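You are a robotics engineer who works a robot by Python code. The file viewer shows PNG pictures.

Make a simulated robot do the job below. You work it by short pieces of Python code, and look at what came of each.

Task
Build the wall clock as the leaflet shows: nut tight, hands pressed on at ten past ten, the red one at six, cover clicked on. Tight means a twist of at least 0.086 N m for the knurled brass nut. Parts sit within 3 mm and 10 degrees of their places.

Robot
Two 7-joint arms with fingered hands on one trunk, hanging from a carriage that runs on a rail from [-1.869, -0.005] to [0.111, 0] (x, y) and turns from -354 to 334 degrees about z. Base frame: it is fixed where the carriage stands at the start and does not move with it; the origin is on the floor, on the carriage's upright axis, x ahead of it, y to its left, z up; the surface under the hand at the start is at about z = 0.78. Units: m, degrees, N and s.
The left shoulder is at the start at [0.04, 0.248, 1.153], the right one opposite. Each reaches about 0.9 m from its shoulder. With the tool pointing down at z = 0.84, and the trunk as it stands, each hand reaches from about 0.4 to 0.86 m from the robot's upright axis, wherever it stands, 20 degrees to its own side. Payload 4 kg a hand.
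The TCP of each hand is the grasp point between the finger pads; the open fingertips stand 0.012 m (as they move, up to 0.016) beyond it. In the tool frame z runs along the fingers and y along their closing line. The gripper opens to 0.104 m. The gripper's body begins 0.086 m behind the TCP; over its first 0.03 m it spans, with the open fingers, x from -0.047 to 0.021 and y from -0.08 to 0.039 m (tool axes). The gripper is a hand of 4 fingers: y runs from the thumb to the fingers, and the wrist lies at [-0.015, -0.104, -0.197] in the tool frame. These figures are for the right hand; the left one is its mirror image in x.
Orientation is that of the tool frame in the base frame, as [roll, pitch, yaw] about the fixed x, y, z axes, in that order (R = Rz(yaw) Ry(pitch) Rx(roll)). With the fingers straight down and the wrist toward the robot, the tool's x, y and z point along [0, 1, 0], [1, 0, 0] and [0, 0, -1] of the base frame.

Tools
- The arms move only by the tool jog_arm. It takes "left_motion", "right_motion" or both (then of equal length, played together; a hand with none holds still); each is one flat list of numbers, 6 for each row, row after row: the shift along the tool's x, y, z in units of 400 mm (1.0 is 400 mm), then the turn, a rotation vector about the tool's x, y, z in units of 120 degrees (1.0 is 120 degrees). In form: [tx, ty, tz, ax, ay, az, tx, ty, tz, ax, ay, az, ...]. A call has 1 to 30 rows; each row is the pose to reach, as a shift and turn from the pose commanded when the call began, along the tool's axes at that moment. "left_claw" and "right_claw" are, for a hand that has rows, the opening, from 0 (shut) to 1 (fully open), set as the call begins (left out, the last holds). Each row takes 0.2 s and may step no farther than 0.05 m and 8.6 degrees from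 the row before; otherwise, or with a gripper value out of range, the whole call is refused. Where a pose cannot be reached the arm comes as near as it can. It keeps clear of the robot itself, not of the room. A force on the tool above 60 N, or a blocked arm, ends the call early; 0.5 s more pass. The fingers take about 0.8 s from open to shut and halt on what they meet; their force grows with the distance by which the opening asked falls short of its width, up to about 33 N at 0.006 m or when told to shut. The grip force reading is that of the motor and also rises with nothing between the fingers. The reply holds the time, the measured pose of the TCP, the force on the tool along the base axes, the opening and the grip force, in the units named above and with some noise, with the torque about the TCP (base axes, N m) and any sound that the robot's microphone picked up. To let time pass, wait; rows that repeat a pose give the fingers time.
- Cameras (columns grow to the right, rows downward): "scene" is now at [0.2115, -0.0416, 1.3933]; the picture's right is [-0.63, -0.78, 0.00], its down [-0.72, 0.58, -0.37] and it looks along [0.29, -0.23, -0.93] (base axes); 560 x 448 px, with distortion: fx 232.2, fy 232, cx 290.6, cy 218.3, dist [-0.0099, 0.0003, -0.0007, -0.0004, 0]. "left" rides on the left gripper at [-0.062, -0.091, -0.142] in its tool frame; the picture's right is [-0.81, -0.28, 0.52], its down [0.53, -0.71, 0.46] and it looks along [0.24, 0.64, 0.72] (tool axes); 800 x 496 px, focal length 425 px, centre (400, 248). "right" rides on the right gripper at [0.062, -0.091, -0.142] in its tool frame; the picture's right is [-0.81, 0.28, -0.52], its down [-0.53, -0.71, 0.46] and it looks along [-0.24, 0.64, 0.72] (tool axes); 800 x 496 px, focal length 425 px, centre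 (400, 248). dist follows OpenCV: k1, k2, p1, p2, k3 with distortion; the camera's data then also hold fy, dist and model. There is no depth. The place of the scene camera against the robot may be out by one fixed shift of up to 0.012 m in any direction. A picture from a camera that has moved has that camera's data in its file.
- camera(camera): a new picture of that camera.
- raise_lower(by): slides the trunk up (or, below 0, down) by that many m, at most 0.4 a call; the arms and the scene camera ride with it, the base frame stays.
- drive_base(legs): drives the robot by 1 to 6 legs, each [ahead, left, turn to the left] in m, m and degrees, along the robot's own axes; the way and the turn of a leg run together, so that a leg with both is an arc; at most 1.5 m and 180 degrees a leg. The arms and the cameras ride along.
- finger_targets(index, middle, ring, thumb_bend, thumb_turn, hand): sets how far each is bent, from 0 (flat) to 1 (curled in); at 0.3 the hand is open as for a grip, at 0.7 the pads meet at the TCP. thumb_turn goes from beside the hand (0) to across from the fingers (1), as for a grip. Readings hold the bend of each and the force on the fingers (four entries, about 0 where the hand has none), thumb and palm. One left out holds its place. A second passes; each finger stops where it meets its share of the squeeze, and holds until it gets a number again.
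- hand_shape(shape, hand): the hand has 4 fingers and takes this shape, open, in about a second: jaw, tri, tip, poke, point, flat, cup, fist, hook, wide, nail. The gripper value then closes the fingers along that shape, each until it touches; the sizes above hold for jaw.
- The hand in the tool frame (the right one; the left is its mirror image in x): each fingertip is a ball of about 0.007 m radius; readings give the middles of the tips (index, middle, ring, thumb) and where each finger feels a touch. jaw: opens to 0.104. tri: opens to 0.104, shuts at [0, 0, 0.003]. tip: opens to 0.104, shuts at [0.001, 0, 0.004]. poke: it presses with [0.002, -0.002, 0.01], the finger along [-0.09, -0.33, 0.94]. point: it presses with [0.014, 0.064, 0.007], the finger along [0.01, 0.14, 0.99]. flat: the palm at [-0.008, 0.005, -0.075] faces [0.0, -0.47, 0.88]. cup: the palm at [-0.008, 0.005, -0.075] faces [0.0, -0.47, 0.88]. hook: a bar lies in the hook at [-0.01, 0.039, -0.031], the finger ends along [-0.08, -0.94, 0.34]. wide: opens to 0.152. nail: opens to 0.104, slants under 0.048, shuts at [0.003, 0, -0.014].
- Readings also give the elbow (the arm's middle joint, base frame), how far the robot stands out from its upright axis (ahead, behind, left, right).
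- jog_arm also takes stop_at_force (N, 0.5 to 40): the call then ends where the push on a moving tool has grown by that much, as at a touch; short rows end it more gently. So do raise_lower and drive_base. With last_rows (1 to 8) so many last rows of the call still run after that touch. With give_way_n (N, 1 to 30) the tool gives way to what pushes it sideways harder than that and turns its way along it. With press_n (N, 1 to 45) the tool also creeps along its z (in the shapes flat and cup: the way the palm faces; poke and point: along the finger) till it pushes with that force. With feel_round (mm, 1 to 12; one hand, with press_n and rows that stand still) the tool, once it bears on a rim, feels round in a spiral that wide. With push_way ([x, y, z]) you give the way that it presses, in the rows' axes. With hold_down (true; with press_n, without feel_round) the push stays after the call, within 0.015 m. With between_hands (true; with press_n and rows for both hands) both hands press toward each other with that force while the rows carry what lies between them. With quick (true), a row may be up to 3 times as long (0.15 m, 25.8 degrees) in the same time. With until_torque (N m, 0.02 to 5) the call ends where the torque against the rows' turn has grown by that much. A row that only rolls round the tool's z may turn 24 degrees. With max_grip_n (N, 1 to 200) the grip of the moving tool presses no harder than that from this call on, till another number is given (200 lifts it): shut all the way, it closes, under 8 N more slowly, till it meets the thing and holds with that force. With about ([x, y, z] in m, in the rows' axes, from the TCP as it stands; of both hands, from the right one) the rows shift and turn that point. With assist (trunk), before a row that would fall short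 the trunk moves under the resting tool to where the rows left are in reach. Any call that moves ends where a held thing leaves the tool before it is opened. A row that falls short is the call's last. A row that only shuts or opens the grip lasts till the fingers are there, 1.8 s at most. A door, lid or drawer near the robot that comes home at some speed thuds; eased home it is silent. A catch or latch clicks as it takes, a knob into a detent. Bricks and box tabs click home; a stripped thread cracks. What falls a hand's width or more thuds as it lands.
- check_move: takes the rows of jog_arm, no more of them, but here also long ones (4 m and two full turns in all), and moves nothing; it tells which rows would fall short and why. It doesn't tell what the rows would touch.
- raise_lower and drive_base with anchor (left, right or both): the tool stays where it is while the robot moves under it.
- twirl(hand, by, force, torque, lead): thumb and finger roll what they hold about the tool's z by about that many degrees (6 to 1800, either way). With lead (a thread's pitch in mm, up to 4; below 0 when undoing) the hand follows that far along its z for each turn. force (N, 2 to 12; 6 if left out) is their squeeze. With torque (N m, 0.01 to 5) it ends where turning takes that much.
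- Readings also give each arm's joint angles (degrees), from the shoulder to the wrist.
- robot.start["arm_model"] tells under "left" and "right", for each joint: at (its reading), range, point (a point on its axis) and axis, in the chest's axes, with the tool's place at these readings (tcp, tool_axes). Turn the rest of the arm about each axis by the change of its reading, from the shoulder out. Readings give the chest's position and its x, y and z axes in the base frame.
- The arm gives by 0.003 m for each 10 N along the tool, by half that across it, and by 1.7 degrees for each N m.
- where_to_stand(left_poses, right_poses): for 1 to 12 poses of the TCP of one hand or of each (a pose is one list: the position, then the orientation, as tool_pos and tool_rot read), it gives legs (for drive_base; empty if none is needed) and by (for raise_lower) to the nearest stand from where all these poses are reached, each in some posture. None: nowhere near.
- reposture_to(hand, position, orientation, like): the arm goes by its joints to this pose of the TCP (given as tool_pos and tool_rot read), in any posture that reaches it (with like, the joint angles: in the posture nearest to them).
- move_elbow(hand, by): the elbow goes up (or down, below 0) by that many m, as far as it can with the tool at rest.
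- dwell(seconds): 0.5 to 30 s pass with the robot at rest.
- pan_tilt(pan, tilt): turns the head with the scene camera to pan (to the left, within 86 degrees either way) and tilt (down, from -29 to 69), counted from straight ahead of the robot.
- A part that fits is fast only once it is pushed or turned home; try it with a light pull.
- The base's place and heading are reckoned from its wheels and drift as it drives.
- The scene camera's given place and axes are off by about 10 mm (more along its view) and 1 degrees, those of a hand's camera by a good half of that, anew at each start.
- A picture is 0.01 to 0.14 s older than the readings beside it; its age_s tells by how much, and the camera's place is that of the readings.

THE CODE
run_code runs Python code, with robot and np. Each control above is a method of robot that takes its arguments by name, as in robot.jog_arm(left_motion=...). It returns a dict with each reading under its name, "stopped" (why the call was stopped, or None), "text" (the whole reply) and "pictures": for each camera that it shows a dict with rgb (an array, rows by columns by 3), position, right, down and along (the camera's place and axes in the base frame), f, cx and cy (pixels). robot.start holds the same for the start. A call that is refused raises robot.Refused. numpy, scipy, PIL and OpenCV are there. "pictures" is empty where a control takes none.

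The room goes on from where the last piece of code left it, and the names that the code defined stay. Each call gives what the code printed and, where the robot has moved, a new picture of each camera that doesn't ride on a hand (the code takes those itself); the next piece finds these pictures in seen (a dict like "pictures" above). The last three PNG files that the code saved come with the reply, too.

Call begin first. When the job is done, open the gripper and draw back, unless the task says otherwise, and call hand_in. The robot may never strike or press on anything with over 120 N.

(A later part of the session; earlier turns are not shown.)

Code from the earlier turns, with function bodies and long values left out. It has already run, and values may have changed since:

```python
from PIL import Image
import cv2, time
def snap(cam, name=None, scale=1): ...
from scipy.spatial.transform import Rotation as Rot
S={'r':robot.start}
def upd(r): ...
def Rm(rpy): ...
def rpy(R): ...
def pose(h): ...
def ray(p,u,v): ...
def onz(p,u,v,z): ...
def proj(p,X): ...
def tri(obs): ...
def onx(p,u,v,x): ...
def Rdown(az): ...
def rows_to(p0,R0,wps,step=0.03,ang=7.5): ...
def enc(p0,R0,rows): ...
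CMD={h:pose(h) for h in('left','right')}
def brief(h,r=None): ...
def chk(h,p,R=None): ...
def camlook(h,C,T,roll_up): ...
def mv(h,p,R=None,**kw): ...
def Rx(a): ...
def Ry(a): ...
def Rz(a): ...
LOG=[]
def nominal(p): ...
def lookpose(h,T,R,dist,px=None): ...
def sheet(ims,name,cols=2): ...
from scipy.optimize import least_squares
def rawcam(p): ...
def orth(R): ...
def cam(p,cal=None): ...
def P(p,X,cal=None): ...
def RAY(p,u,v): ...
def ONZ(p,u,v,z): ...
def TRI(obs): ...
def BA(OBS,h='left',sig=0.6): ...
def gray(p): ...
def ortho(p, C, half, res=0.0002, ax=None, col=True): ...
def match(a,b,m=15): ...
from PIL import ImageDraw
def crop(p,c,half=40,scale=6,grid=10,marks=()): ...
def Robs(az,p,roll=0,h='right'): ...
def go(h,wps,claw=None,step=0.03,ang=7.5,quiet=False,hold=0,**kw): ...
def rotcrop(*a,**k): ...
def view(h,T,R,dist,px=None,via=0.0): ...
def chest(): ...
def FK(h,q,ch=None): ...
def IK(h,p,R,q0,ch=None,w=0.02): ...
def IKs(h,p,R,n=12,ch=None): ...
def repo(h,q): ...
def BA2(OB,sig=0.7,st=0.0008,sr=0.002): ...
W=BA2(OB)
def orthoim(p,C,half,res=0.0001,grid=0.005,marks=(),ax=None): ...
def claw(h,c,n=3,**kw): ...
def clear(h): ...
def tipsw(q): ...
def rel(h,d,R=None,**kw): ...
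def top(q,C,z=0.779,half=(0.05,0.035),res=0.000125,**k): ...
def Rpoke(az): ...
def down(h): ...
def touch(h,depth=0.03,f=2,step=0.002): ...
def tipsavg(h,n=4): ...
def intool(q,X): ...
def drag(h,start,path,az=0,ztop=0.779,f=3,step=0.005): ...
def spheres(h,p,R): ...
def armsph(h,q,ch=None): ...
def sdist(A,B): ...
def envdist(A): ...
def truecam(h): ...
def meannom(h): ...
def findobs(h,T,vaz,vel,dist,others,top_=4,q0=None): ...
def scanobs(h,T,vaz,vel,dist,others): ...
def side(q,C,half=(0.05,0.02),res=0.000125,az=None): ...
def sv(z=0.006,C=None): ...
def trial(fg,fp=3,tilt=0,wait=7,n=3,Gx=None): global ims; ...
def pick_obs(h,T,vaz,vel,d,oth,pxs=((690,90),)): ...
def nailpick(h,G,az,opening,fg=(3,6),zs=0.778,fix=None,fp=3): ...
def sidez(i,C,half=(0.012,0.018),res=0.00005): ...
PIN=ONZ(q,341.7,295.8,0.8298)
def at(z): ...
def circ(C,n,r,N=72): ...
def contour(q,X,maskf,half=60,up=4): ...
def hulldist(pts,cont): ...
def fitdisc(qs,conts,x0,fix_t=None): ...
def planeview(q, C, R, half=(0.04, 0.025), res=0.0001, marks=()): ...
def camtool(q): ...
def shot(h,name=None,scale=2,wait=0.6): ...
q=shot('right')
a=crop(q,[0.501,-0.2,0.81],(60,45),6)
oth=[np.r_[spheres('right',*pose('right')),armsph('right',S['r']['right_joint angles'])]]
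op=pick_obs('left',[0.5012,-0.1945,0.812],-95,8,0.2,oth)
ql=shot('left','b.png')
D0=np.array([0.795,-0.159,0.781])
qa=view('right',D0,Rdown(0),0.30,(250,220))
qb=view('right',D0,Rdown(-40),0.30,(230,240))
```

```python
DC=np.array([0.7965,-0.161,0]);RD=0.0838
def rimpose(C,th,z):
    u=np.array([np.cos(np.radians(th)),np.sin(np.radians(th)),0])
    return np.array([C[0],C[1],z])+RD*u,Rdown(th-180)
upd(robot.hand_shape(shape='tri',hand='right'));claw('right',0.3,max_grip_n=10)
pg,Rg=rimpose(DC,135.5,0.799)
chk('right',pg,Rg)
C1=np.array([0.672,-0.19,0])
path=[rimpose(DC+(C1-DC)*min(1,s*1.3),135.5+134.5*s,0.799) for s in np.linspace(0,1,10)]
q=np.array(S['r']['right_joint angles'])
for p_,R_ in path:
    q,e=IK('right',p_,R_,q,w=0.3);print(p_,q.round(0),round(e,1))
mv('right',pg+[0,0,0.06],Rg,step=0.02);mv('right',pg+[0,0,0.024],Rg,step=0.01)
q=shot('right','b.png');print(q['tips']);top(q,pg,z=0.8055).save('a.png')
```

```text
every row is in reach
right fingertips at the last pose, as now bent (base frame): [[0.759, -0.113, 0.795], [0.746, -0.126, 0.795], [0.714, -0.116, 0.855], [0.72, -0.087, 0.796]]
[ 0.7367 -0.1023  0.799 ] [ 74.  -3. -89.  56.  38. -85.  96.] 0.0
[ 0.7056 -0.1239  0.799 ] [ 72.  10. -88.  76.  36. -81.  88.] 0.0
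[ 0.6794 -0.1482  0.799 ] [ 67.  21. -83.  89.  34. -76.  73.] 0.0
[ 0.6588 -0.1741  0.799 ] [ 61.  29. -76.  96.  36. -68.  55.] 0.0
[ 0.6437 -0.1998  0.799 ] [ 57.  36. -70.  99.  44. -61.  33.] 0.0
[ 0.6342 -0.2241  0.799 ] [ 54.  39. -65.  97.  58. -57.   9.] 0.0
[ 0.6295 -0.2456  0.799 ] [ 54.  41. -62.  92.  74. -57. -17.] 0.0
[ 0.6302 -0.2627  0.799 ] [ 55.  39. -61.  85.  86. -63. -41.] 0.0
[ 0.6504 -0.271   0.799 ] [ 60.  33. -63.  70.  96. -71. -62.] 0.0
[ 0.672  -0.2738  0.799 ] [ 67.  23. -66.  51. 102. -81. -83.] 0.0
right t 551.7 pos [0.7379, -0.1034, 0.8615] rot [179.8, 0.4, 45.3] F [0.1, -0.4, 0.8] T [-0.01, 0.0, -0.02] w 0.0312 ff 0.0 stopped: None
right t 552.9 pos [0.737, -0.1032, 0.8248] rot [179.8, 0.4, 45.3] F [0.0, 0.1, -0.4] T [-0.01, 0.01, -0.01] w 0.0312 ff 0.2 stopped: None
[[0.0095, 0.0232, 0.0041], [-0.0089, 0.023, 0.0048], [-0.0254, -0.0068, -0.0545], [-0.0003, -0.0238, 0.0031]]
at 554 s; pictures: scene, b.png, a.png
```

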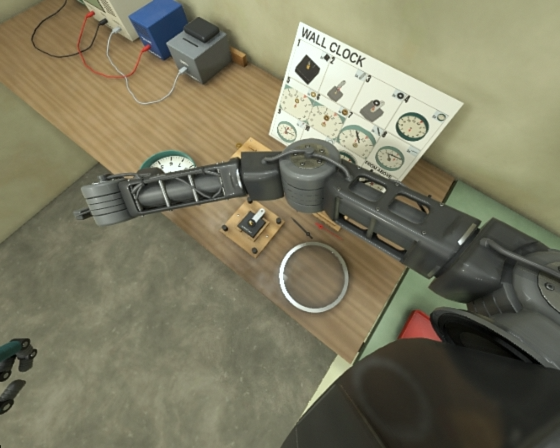

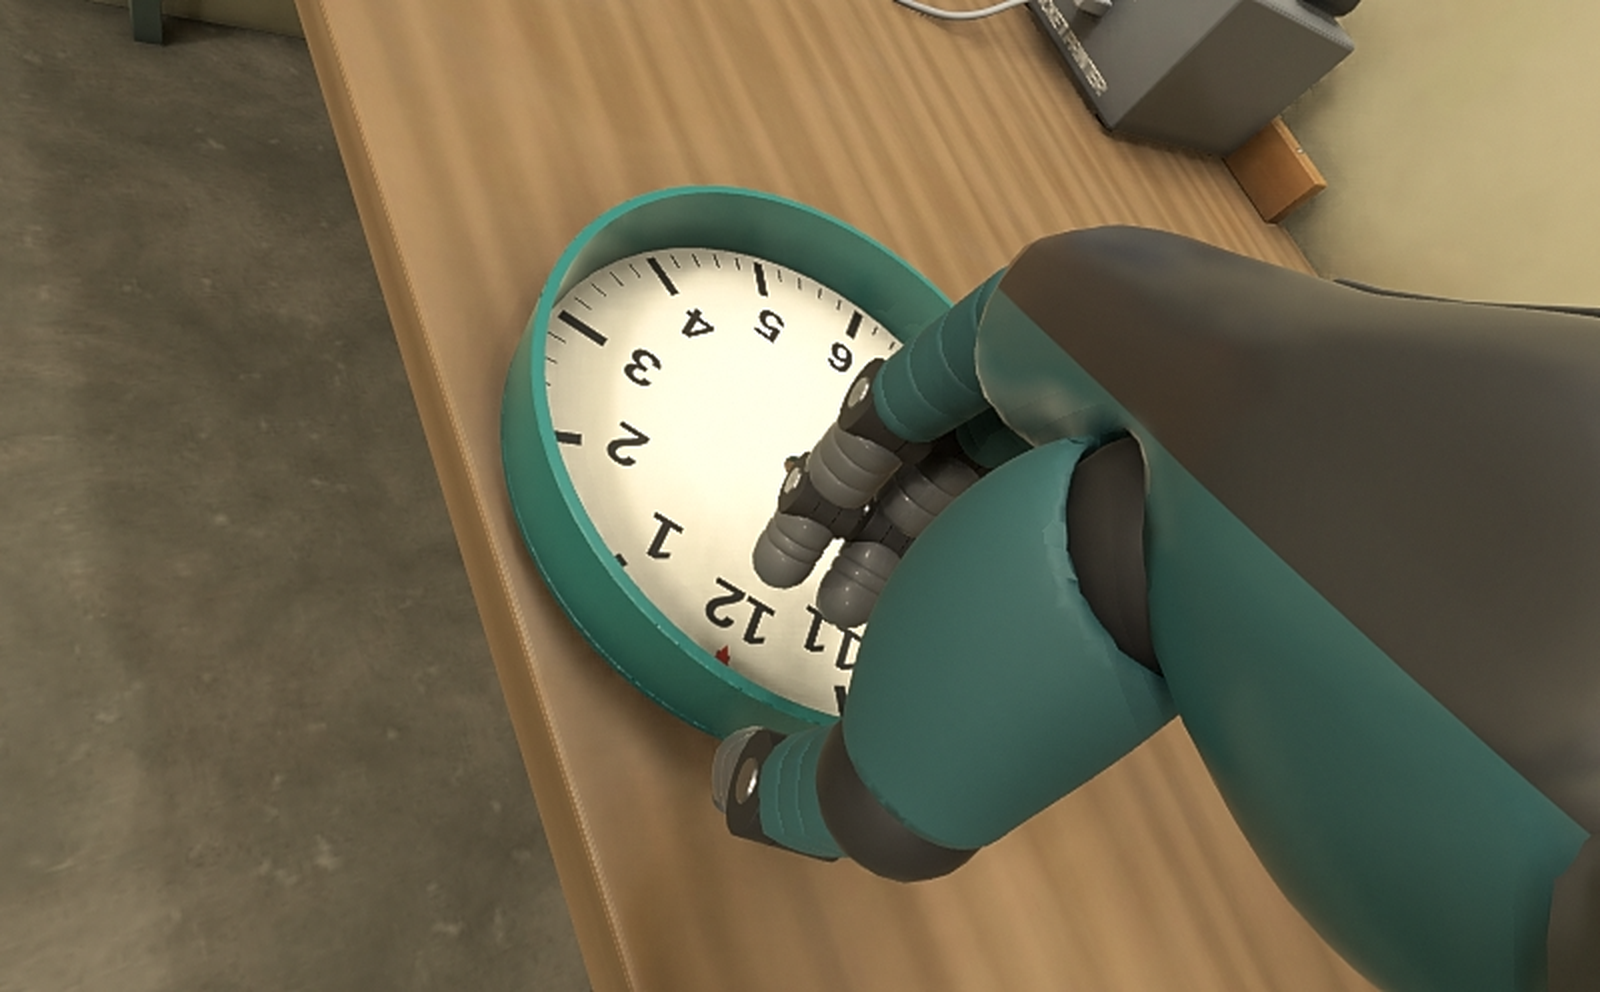

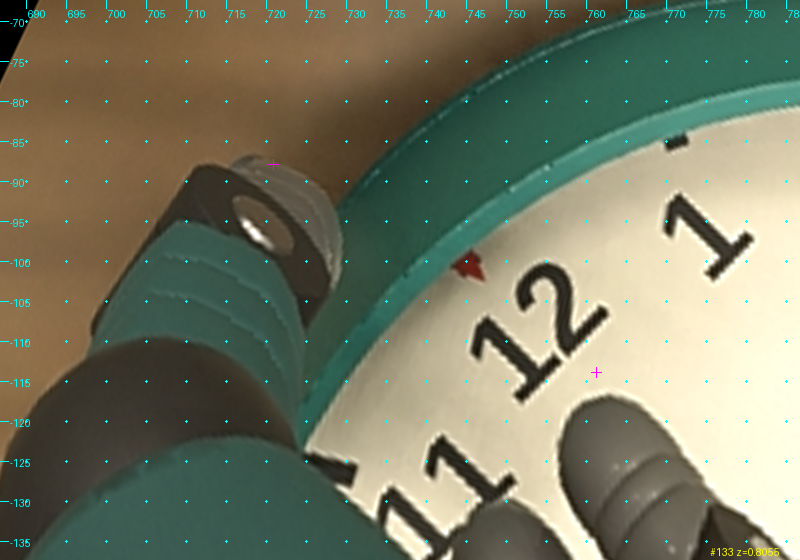

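```python
r=mv('right',pg,Rg,step=0.005,stop_at_force=3)
r=go('right',[CMD['right']],claw=0.0,hold=7,max_grip_n=12);print(r['right_finger forces'],r['right_fingertips'])
path=[rimpose(DC+(C1-DC)*min(1,s*1.15),135.5+134.5*s,0.799) for s in np.linspace(0,1,37)]
r=go('right',path[1:13],stop_at_force=8);print(r['right_finger forces'])
q=shot('right','b.png')
```

```text
right t 554.9 pos [0.7378, -0.1031, 0.7994] rot [179.8, 0.3, 45.3] F [0.0, 0.3, 0.2] T [0.0, -0.01, -0.01] w 0.0312 ff 0.0 stopped: None
right t 557.9 pos [0.7383, -0.1038, 0.7979] rot [179.8, 0.4, 45.3] F [1.0, 0.6, 0.5] T [-0.01, -0.02, 0.02] w 0.0024 ff 11.8 stopped: None
[5.5, 5.1, 0.0, 0.0, 10.3, 0.1] [[0.0093, 0.0056, 0.003], [-0.0092, 0.0064, 0.0028], [-0.0246, -0.0051, -0.0649], [0.0006, -0.0079, 0.0023]]
right t 562.4 pos [0.6641, -0.1741, 0.8012] rot [179.7, 0.0, 90.4] F [0.1, -0.9, -0.3] T [-0.03, -0.01, -0.05] w 0.0018 ff 11.9 stopped: None
[6.4, 4.4, 0.1, 0.1, 10.6, 0.0]
at 563 s; pictures: scene, b.png
```

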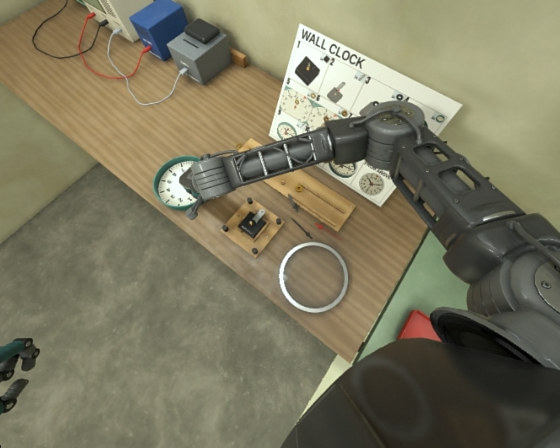

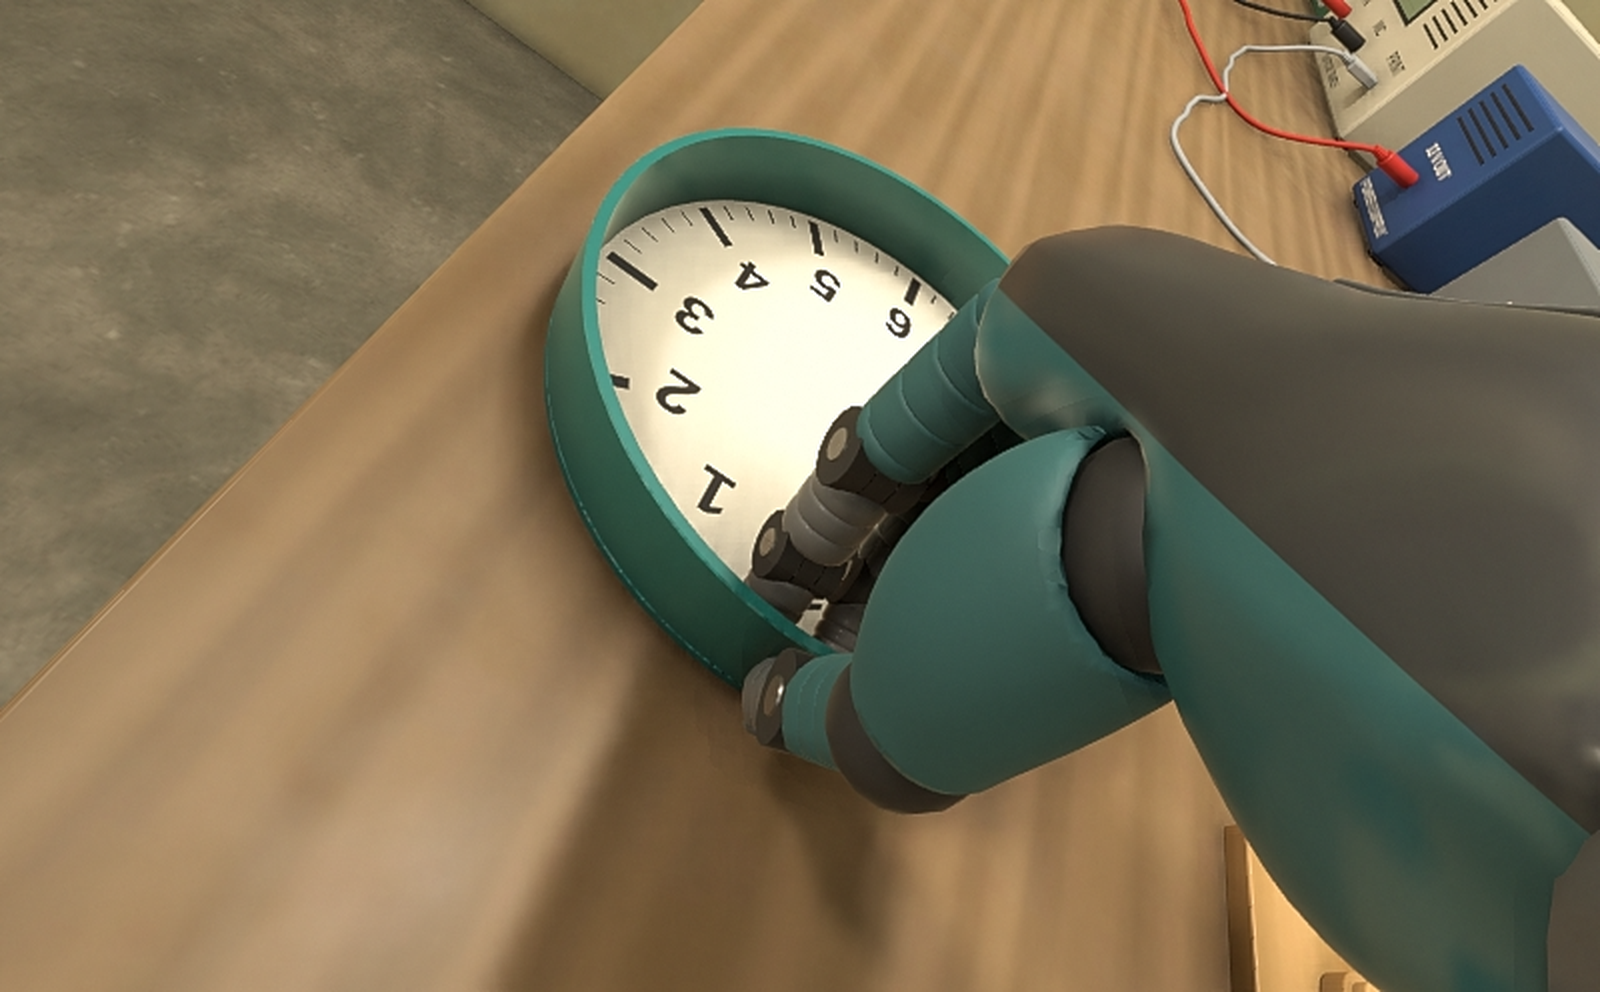

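```python
r=go('right',path[13:],stop_at_force=8);print(r['right_finger forces']);clear('right')
q=shot('right');orthoim(q,[C1[0],C1[1],0.781],0.1,0.00025,grid=0.01).save('a.png')
q0=np.array(S['r']['left_joint angles'])
pl_=np.array([0.66,0.02,0.95]);q1,e=IK('left',pl_,Rdown(-90),np.array([85,37,-98,90,96,-44,-12.]),w=0.3);print(q0,q1,e)
for s in np.linspace(0,1,9):
    f=FK('left',q0+(q1-q0)*s);print(round(s,2),f[0],f[2][3],f[2][5])
```

```text
right t 569.0 pos [0.6736, -0.2749, 0.8001] rot [-180.0, 0.3, 179.8] F [0.1, 0.0, -0.9] T [-0.01, 0.0, -0.06] w 0.0024 ff 11.8 stopped: None
[6.2, 4.1, 0.0, 0.0, 10.2, 0.0]
right q [73.2, 25.0, -80.9, 51.6, 114.0, -75.7, -84.6] elbow [ 0.341 -0.425  1.054] leaflet dist 0.200 min z 0.999
[-46.7  79.8  60.6 132.3 -78.6  68.3 167.7] [ 72.1194  49.3933 -65.4529  97.7928  99.3773 -70.4713 -32.9799] 0.009551244989959325
0.0 [0.5497 0.2211 0.9997] [0.2598 0.551  1.106 ] [0.5097 0.319  1.1968]
0.12 [0.5699 0.1613 1.0542] [0.2593 0.547  1.078 ] [0.5286 0.3425 1.1788]
0.25 [0.6188 0.1407 1.1289] [0.2701 0.5376 1.0492] [0.5502 0.3518 1.1567]
0.38 [0.6903 0.1561 1.1752] [0.2921 0.5229 1.0244] [0.5752 0.3437 1.1352]
0.5 [0.764  0.1689 1.1616] [0.3236 0.5032 1.0081] [0.6023 0.3177 1.1193]
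0.62 [0.8081 0.144  1.0982] [0.3613 0.4798 1.004 ] [0.6285 0.2765 1.1128]
0.75 [0.7985 0.0873 1.0224] [0.4011 0.454  1.0144] [0.6501 0.2257 1.1165]
0.88 [0.7391 0.0362 0.9676] [0.4383 0.4275 1.0398] [0.6653 0.1725 1.1289]
1.0 [0.66 0.02 0.95] [0.4682 0.4022 1.0791] [0.675  0.1245 1.1472]
at 570 s; pictures: scene, a.png
```

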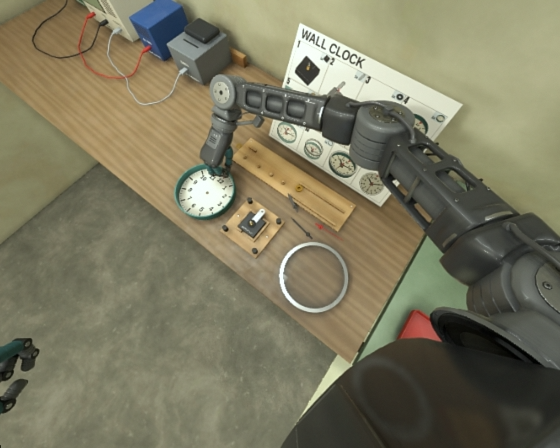

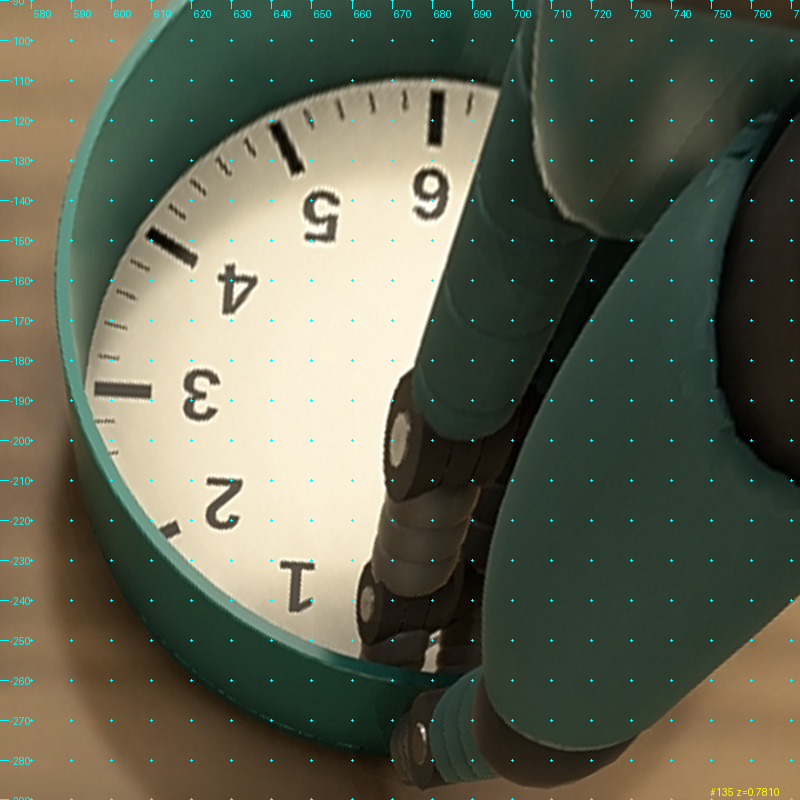

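```python
for s in (0.33,0.66,1):
    if not repo('left',q0+(q1-q0)*s): break
upd(robot.hand_shape(shape='tip',hand='left'));claw('left',0.3,max_grip_n=10)
DC=np.array([0.677,-0.191,0]);pgl,_=rimpose(DC,88.5,0.799);Rgl=Rdown(-76)
print(sdist(spheres('left',pgl,Rgl),spheres('right',*pose('right'))))
mv('left',pgl+[0,0.02,0.07],Rgl,step=0.02);mv('left',pgl+[0,0,0.024],Rgl,step=0.01);clear('left')
q=shot('left','b.png');top(q,pgl,z=0.8055).save('a.png')
```

```text
None [0.6634, 0.1484, 1.165] [-20.9, 78.5, 27.9, 120.7, 6.3, 21.8, 79.9]
None [0.8126, 0.1288, 1.0724] [36.5, 64.2, -30.2, 109.3, 32.8, -20.3, 45.6]
None [0.6604, 0.02, 0.9492] [69.2, 48.6, -61.5, 97.6, 97.7, -72.5, -33.1]
0.03389901512867294
left t 582.2 pos [0.679, -0.0872, 0.8682] rot [-179.8, -0.3, 14.4] F [0.0, -0.4, 0.5] T [0.0, 0.02, 0.0] w 0.0311 ff 0.1 stopped: None
left t 583.9 pos [0.6802, -0.1072, 0.8233] rot [180.0, -0.5, 14.4] F [-0.9, 0.4, -1.1] T [0.02, -0.02, -0.01] w 0.0311 ff 0.1 stopped: None
left q [64.9, 30.3, -73.0, 85.1, 75.8, -55.4, -13.2] elbow [0.491 0.303 1.021] leaflet dist 0.525 min z 1.020
at 585 s; pictures: scene, b.png, a.png
```

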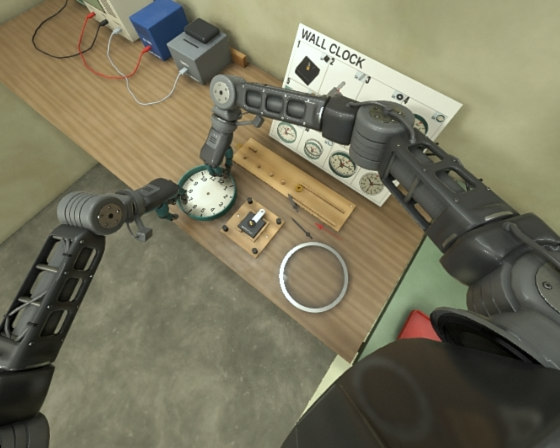

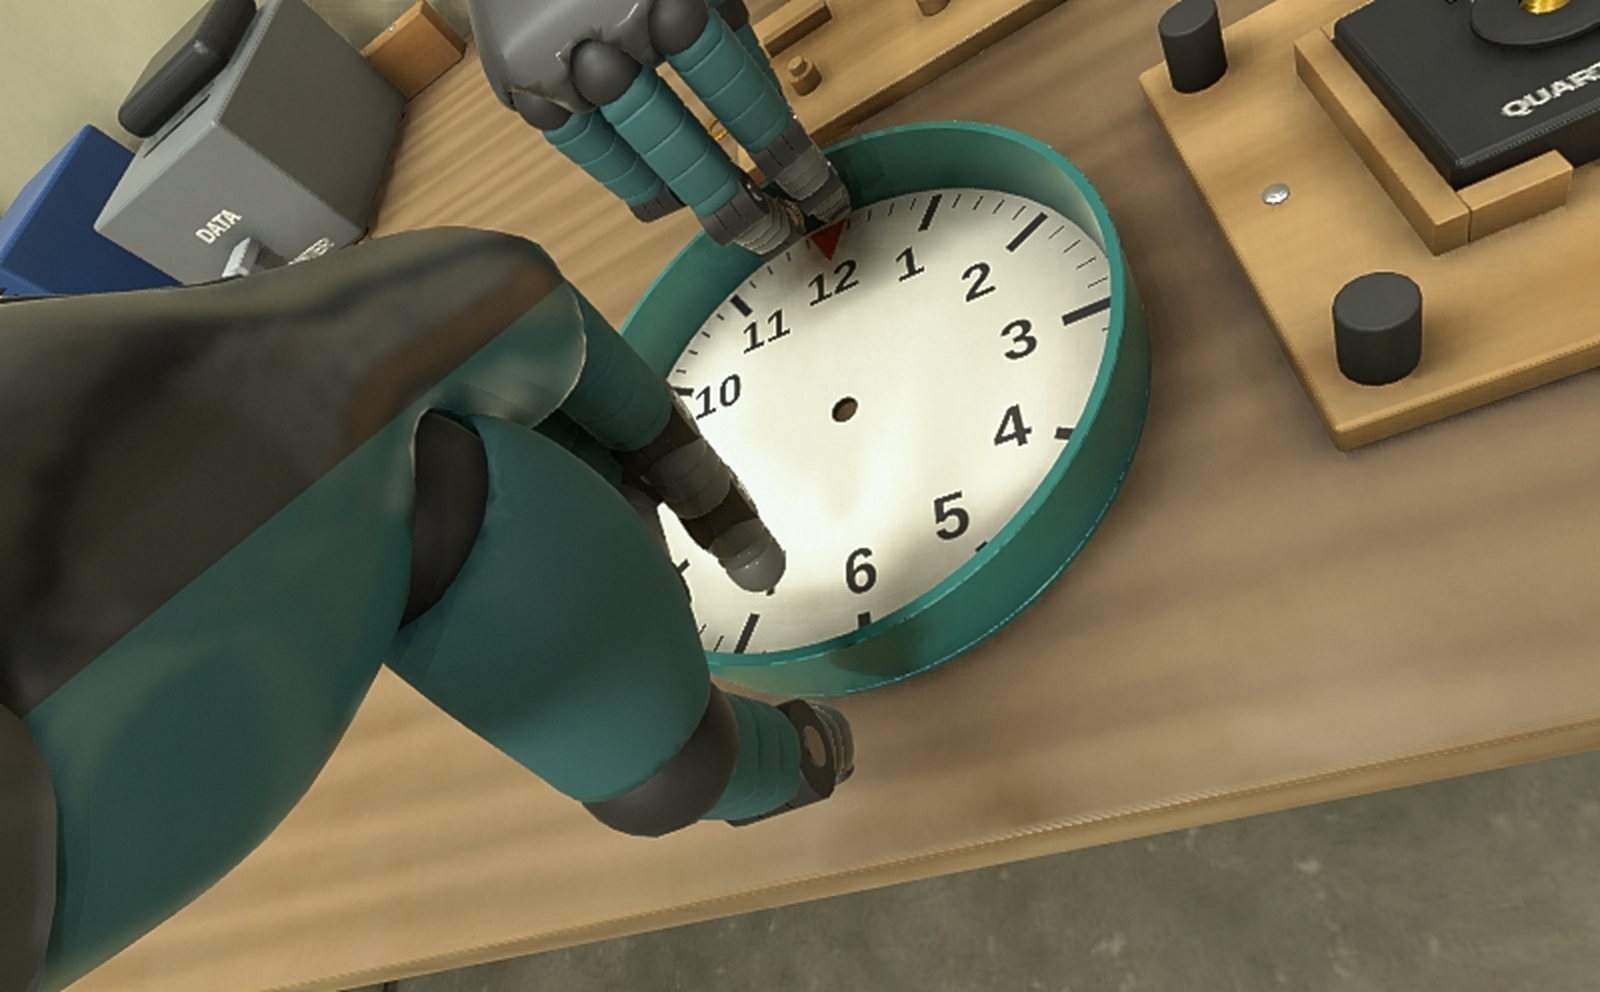

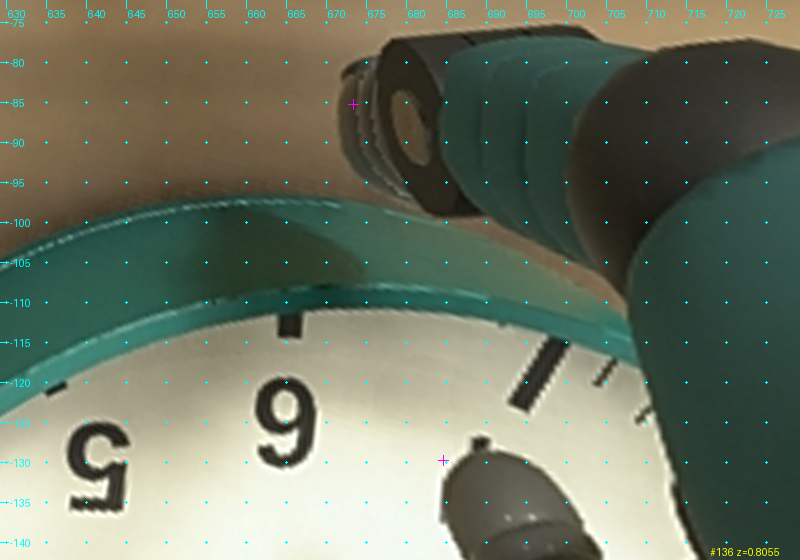

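```python
Hc=ONZ(q,422.5,204.5,0.781);tw=ONZ(q,415,129.5,0.781);print(Hc,tw,np.degrees(np.arctan2(*(tw-Hc)[[1,0]])))
prr=pose('right')[0];u=(Hc-prr)[:2];print(np.linalg.norm(u));u/=np.linalg.norm(u)
pgl=np.array([*(Hc[:2]+RD*u),0.799]);print(pgl)
off=CMD['left'][0]-q['tp'];print(off)
mv('left',pgl+[0,0,0.024]+off*[1,1,0],Rgl,quiet=True)
r=rel('left',[0,0,-0.024],step=0.005,stop_at_force=3)
r=go('left',[CMD['left']],claw=0.0,hold=7,max_grip_n=12);print(r['left_finger forces'],r['left_fingertips']);brief('right')
def both(d=(0,0,0),rot=None,C=None,step=0.008,n=None,hold=0,dl=(0,0,0),**kw):
    d=np.array(d,float);n=n or max(1,int(np.ceil(np.linalg.norm(d)/step)));a={};end={}
    for h in('left','right'):
        p0,R0=CMD[h];rows=[]
        for i in range(1,n+1):
            s=i/n
            if rot is None: rows.append((p0+d*s+(np.array(dl)*s if h=='left' else 0),R0))
            else:
                Q=Rot.from_rotvec(np.radians(rot)*s).as_matrix();rows.append((C+Q@(p0-C)+d*s,Q@R0))
        rows+=[rows[-1]]*hold
        a[h+'_motion']=enc(p0,R0,rows);end[h]=rows[-1]
    r=upd(robot.jog_arm(**a,**kw))
    extra=[l for l in r['text'].split('\n') if not any(l.startswith(k) for k in('t:','left_','right_','trunk travel','robot x','stands out','chest','head pan','left joints allow','right joints allow'))]
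    if extra: print('  !!',extra)
    for h in end: CMD[h]=pose(h) if (r['stopped'] or 'out of reach' in r['text'] or 'press_n' in kw) else end[h]
    for h in end: brief(h,dict(r,stopped=bool(r['stopped'])))
    return r
r=both([0,0,0.012],step=0.004,hold=3);print(r['left_mean force'],r['right_mean force'])
q=shot('left','b.png')
```

```text
[ 0.6744 -0.1942  0.781 ] [ 0.6727 -0.2598  0.781 ] -91.52236809967623
0.08078569488752821
[ 0.6752 -0.1104  0.799 ]
[-0.0002  0.0001  0.0001]
left t 586.6 pos [0.676, -0.1093, 0.7981] rot [-179.9, -0.5, 14.3] F [-0.1, -0.5, 0.3] T [0.05, 0.0, 0.0] w 0.0311 ff 0.0 stopped: None
left t 589.5 pos [0.676, -0.1097, 0.7982] rot [-179.9, -0.5, 14.3] F [0.6, -2.3, 0.1] T [-0.01, 0.0, 0.03] w 0.0001 ff 11.7 stopped: None
[12.5, 0.0, 0.0, 0.0, 10.6, 0.0] [[-0.0024, 0.0031, 0.0044], [0.0093, -0.0037, -0.058], [0.0249, -0.0052, -0.065], [-0.0008, -0.0089, 0.0033]]
right t 589.5 pos [0.6735, -0.2746, 0.7997] rot [-180.0, 0.3, 179.8] F [-0.7, 2.1, 0.3] T [0.0, 0.01, 0.02] w 0.0004 ff 11.9 stopped: None
left t 591.0 pos [0.6764, -0.1112, 0.8108] rot [-179.9, -0.5, 14.3] F [-0.1, -2.9, -0.8] T [-0.02, -0.04, 0.04] w 0.0001 ff 11.6 stopped: False
right t 591.0 pos [0.6724, -0.2758, 0.8128] rot [-180.0, 0.3, 179.8] F [-0.1, 2.4, -0.7] T [0.02, 0.03, -0.02] w 0.0001 ff 12.0 stopped: False
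[0.12, -2.31, -0.33] [-0.49, 2.52, -0.55]
at 592 s; pictures: scene, b.png
```

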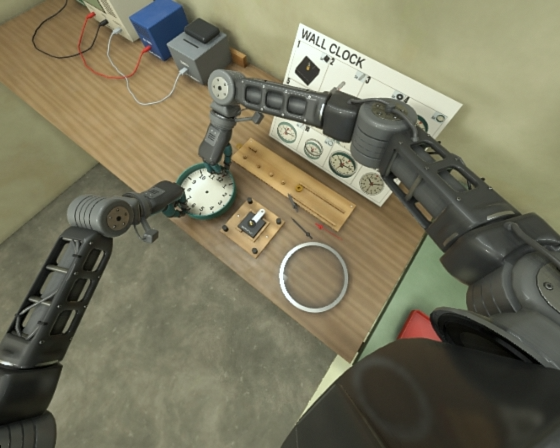

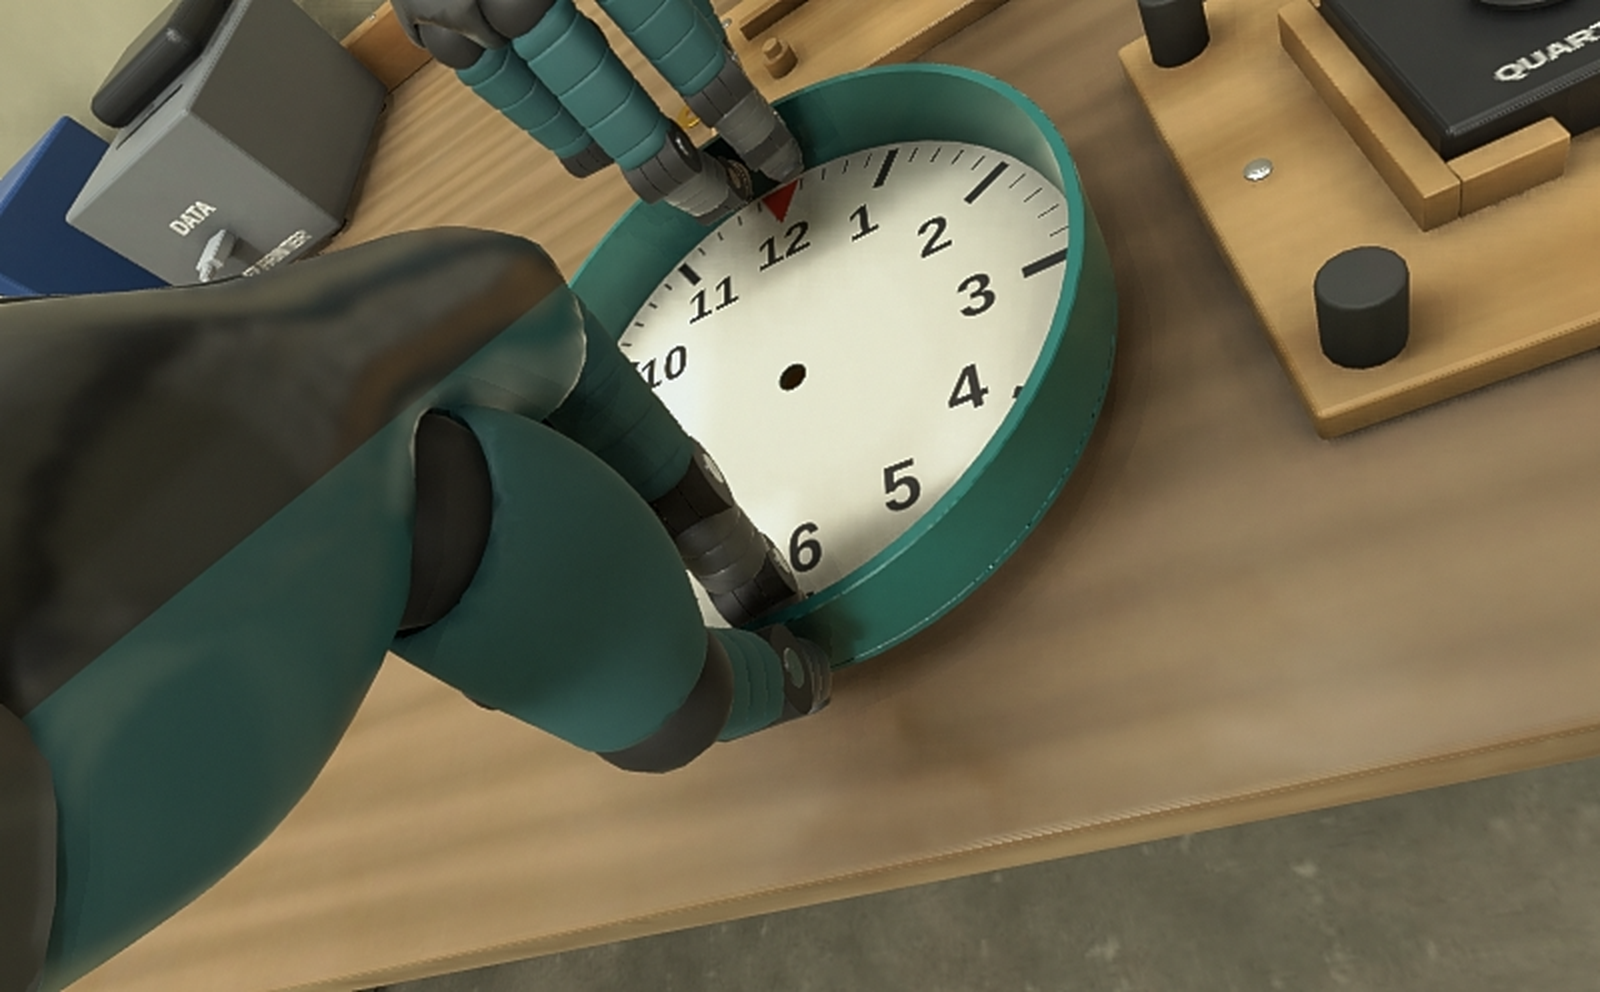

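```python
def dialframe(C,az12):
    a=np.radians(az12);ey=np.array([np.cos(a),np.sin(a),0]);ex=np.array([np.sin(a),-np.cos(a),0]);return np.array(C,float),np.array([ex,ey,[0,0,1.]]).T
TRES=0.0002
Ct=ONZ(LOG[132],219.8,242.5,0.781);print(Ct)
def dialview(q,C,R,res=TRES,half=0.085): return ortho(q,C,half,res,ax=(R[:,0],R[:,1]))
C_,R_=dialframe([0.7957,-0.1615,0.781],135.5)
TPL=dialview(LOG[132],C_,R_)
# centre template on the hole and square it up using the hour ticks
g=cv2.cvtColor(TPL,cv2.COLOR_RGB2GRAY).astype(float);yy,xx=np.mgrid[:850,:850];X_=(xx+.5)*TRES-0.085;Y_=0.085-(yy+.5)*TRES
cen=[]
for k in (1,2,3,4,5,6,7,8,9):
    a=np.radians(30*k);u=np.array([np.sin(a),np.cos(a)]);rr=X_*u[0]+Y_*u[1];tt=X_*u[1]-Y_*u[0]
    m=(rr>0.064)&(rr<0.0815)&(abs(tt)<0.004);w=(g<95)*m
    cen.append([k,(X_*w).sum()/w.sum(),(Y_*w).sum()/w.sum()])
cen=np.array(cen);A=np.c_[np.ones(9),np.exp(1j*np.radians(90-30*cen[:,0]))];sol=np.linalg.lstsq(A,cen[:,1]+1j*cen[:,2],rcond=None)[0];print(sol[0]*1000,abs(sol[1]),np.degrees(np.angle(sol[1])))
C_=C_+R_@[sol[0].real,sol[0].imag,0];R_=R_@Rz(np.degrees(np.angle(sol[1])));TPL=dialview(LOG[132],C_,R_)
im=Image.fromarray(TPL);d=ImageDraw.Draw(im);d.line([(425,0),(425,850)],fill=(0,255,0));d.line([(0,425),(850,425)],fill=(0,255,0));im.save('a.png')
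NUM=[0.0545*np.array([np.sin(np.radians(30*k)),np.cos(np.radians(30*k))]) for k in range(1,13)]
def dialfit(q,C,R,it=3,flat=False,vb=True):
    C=np.array(C,float)
    for k in range(it):
        V=dialview(q,C,R);obs=[];m=35 if k==0 else 10
        for n_ in NUM:
            x,y=int((n_[0]+0.085)/TRES),int((0.085-n_[1])/TRES);hw=48+m
            s,c=match(TPL[y-hw:y+hw,x-hw:x+hw],V[y-hw:y+hw,x-hw:x+hw],m)
            if c>0.8:
                p0=np.array([x*TRES-0.085,0.085-y*TRES,0]);obs.append((p0,P(q,C+R@(p0+[s[0]*TRES,-s[1]*TRES,0]))))
        if len(obs)<4: print('few',len(obs));return C,R
        Xs=np.array([o[0] for o in obs]);U=np.array([o[1] for o in obs])
        def mk(x):
            if flat: return C+[x[0],x[1],0],Rz(np.degrees(x[5]))@R
            return C+x[:3],Rot.from_rotvec(x[3:]).as_matrix()@R
        f=lambda x:np.r_[(P(q,mk(x)[0]+Xs@mk(x)[1].T)-U).ravel(),x*1e-2]
        s=least_squares(f,np.zeros(6),loss='soft_l1',f_scale=0.3,x_scale=[.001]*3+[.01]*3);C,R=mk(s.x)
    if vb:print('dial',C,'12 at az %.1f'%np.degrees(np.arctan2(R[1,1],R[0,1])),'normal',np.degrees(R[:2,2]).round(2),'n',len(obs),'rms %.2f'%np.sqrt(np.mean(s.fun[:-6]**2)))
    return C,R
Cd,Rd=dialfit(LOG[136],*dialframe([0.6744,-0.1942,0.781],-91.5))
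Cd,Rd=dialfit(q,*dialframe(ONZ(q,396,188.5,0.793),-91.5))
```

```text
[ 0.7962 -0.1615  0.781 ]
(-0.12636759127017172-0.32155175651513285j) 0.07337103352382265 0.1128209881381038
dial [ 0.674  -0.1928  0.7823] 12 at az -91.9 normal [-0.2   0.24] n 9 rms 0.05
dial [ 0.6745 -0.1914  0.7941] 12 at az -91.0 normal [-0.02  0.41] n 9 rms 0.08
at 592 s; pictures: a.png
```

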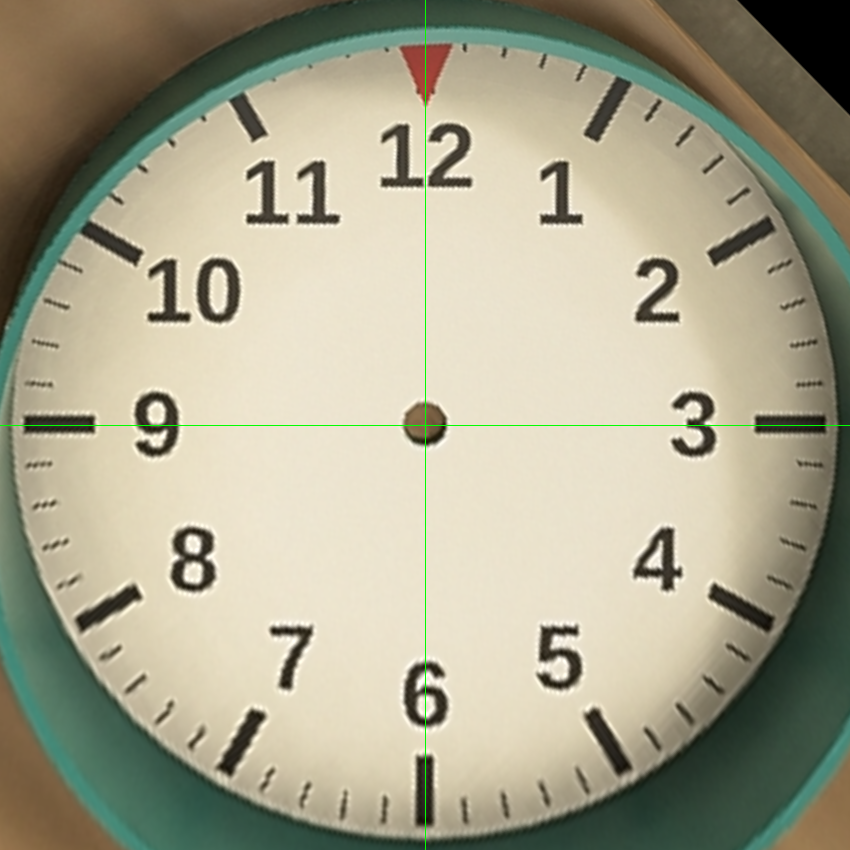

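```python
DT=(intool(q,Cd),q['tR'].T@Rd)
def dialnow(q): return dialfit(q,q['tp']+q['tR']@DT[0],q['tR']@DT[1])
r=both([0,0,0.05],step=0.01)
r=both([-0.07,-0.002,0],rot=[0,0,1.3],C=Cd+[0,0,0.05],step=0.01)
q=shot('left','b.png');Cd,Rd=dialnow(q)
crop(q,PIN-[0,0,0.01],40,10,marks=[PIN,[PIN[0],PIN[1],0.8075]]).save('a.png')
```

```text
left t 593.1 pos [0.6765, -0.1105, 0.8603] rot [-179.9, -0.5, 14.3] F [0.3, -1.6, -0.7] T [-0.03, 0.0, -0.01] w 0.0001 ff 11.9 stopped: False
right t 593.1 pos [0.6731, -0.2752, 0.8636] rot [-179.9, 0.3, 179.8] F [-0.2, 0.5, -1.2] T [0.03, 0.04, -0.02] w 0.0 ff 12.0 stopped: False
left t 595.2 pos [0.6049, -0.1118, 0.8595] rot [179.8, -0.5, 15.4] F [0.1, -0.2, -0.3] T [-0.02, 0.0, 0.04] w 0.0001 ff 11.9 stopped: False
right t 595.2 pos [0.6051, -0.2768, 0.8635] rot [179.9, 0.1, -178.8] F [-0.5, -0.1, -0.6] T [0.05, -0.01, 0.02] w 0.0006 ff 11.6 stopped: False
dial [ 0.6051 -0.1939  0.8451] 12 at az -89.9 normal [0.14 0.5 ] n 9 rms 0.07
at 596 s; pictures: scene, b.png, a.png
```

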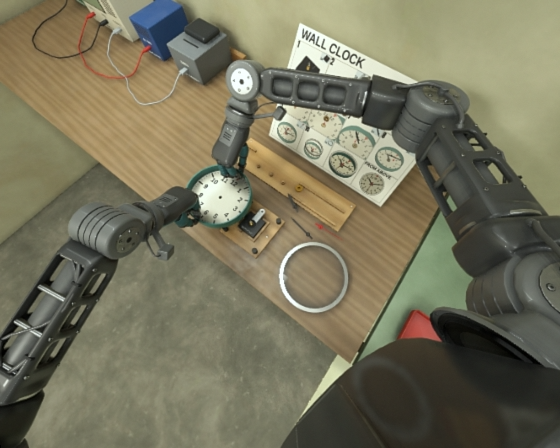

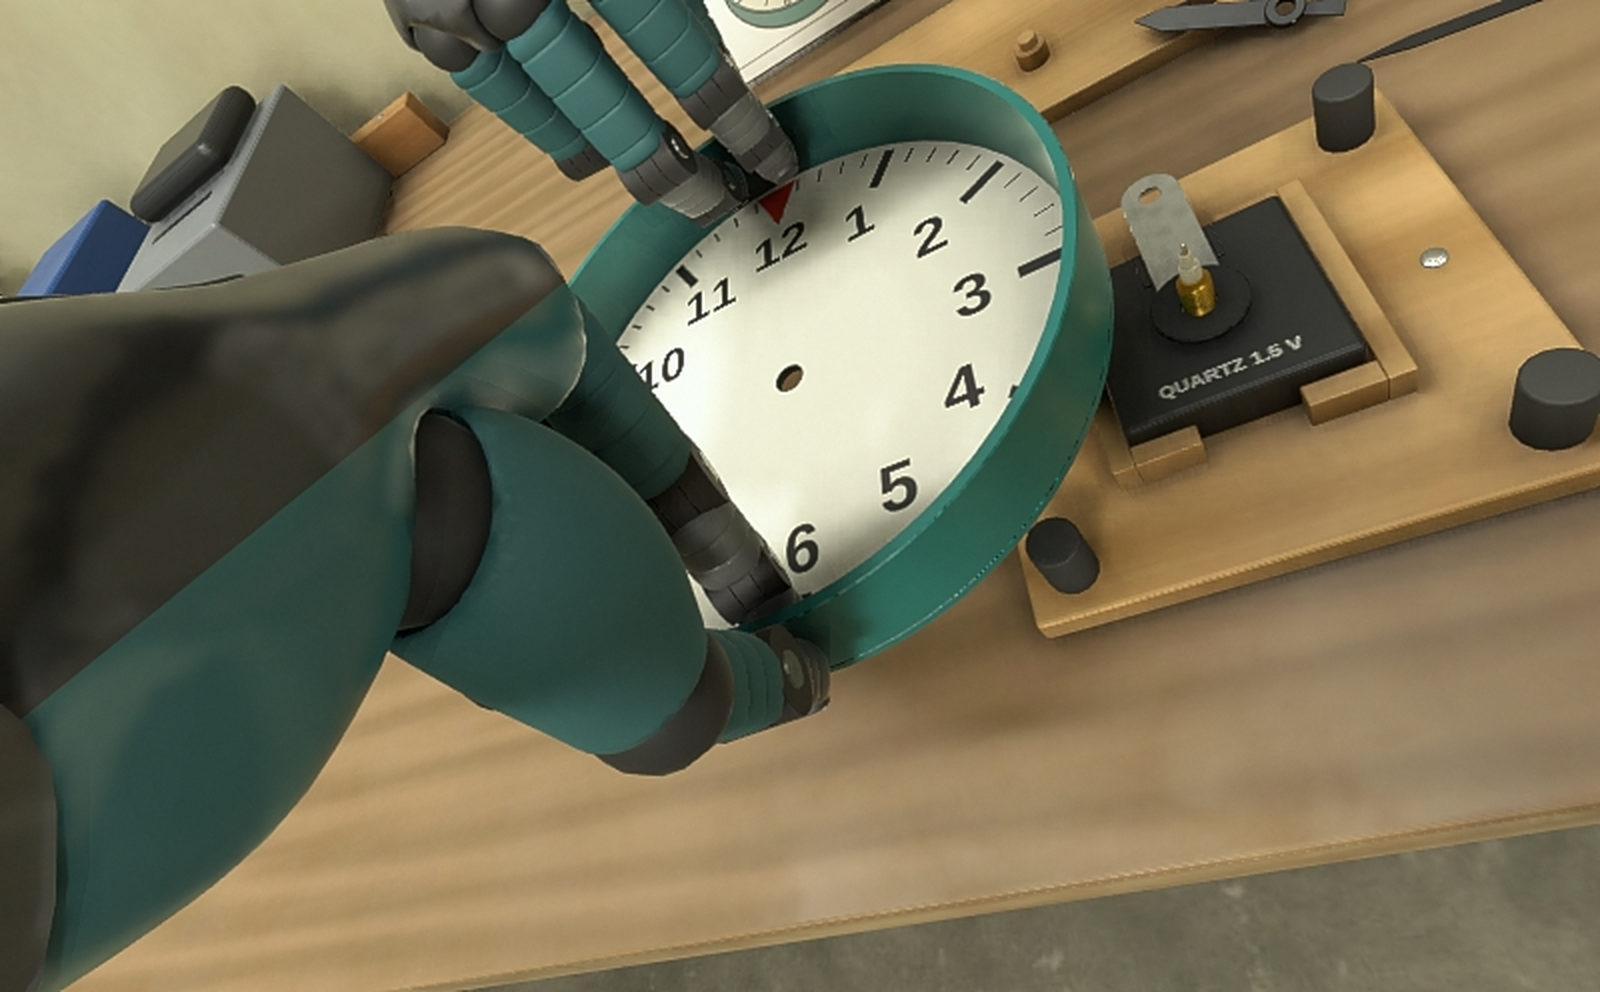

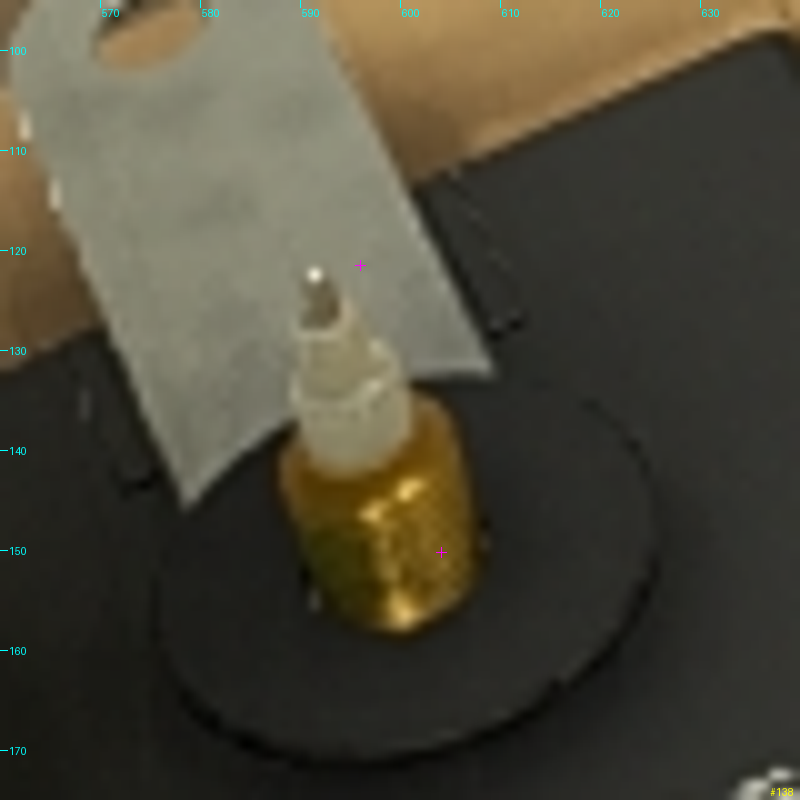

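```python
PINL=ONZ(q,591.6,122.6,0.8305);print(PINL,ONZ(q,717,129,0.7895),W['sB'])
q138=q
d=PINL-Cd;d[2]=0
r=both(d,step=0.01)
q=shot('left');Cd,Rd=dialnow(q)
d=PINL-Cd;d[2]=0.836-Cd[2];print(d)
r=both(d,step=0.003,stop_at_force=3)
q=shot('left','b.png');Cd,Rd=dialnow(q)
crop(q,Cd,25,16,marks=[PINL,Cd]).save('a.png')
```

```text
[ 0.5031 -0.1946  0.8305] [ 0.4506 -0.195   0.7895] [ 0.4487 -0.1943  0.7884]
left t 598.5 pos [0.5024, -0.1112, 0.8604] rot [179.9, -0.5, 15.4] F [0.4, 1.4, 0.2] T [-0.01, -0.02, 0.0] w 0.0001 ff 11.7 stopped: False
right t 598.5 pos [0.5026, -0.2763, 0.8614] rot [179.9, 0.1, -178.8] F [-0.4, -1.4, -1.7] T [0.02, 0.01, 0.05] w 0.0006 ff 12.2 stopped: False
dial [ 0.5021 -0.1932  0.8444] 12 at az -89.4 normal [0.52 0.19] n 9 rms 0.07
[ 0.0011 -0.0014 -0.0084]
left t 600.1 pos [0.5013, -0.1148, 0.8523] rot [179.9, -0.5, 15.4] F [-0.1, 1.7, -0.2] T [-0.04, 0.01, -0.02] w 0.0001 ff 12.0 stopped: False
right t 600.1 pos [0.5052, -0.2763, 0.8541] rot [179.9, 0.0, -178.8] F [-0.7, -1.0, -0.5] T [0.0, -0.02, 0.02] w 0.0008 ff 11.7 stopped: False
dial [ 0.5027 -0.1953  0.8362] 12 at az -89.4 normal [0.65 0.19] n 9 rms 0.07
at 601 s; pictures: scene, b.png, a.png
```

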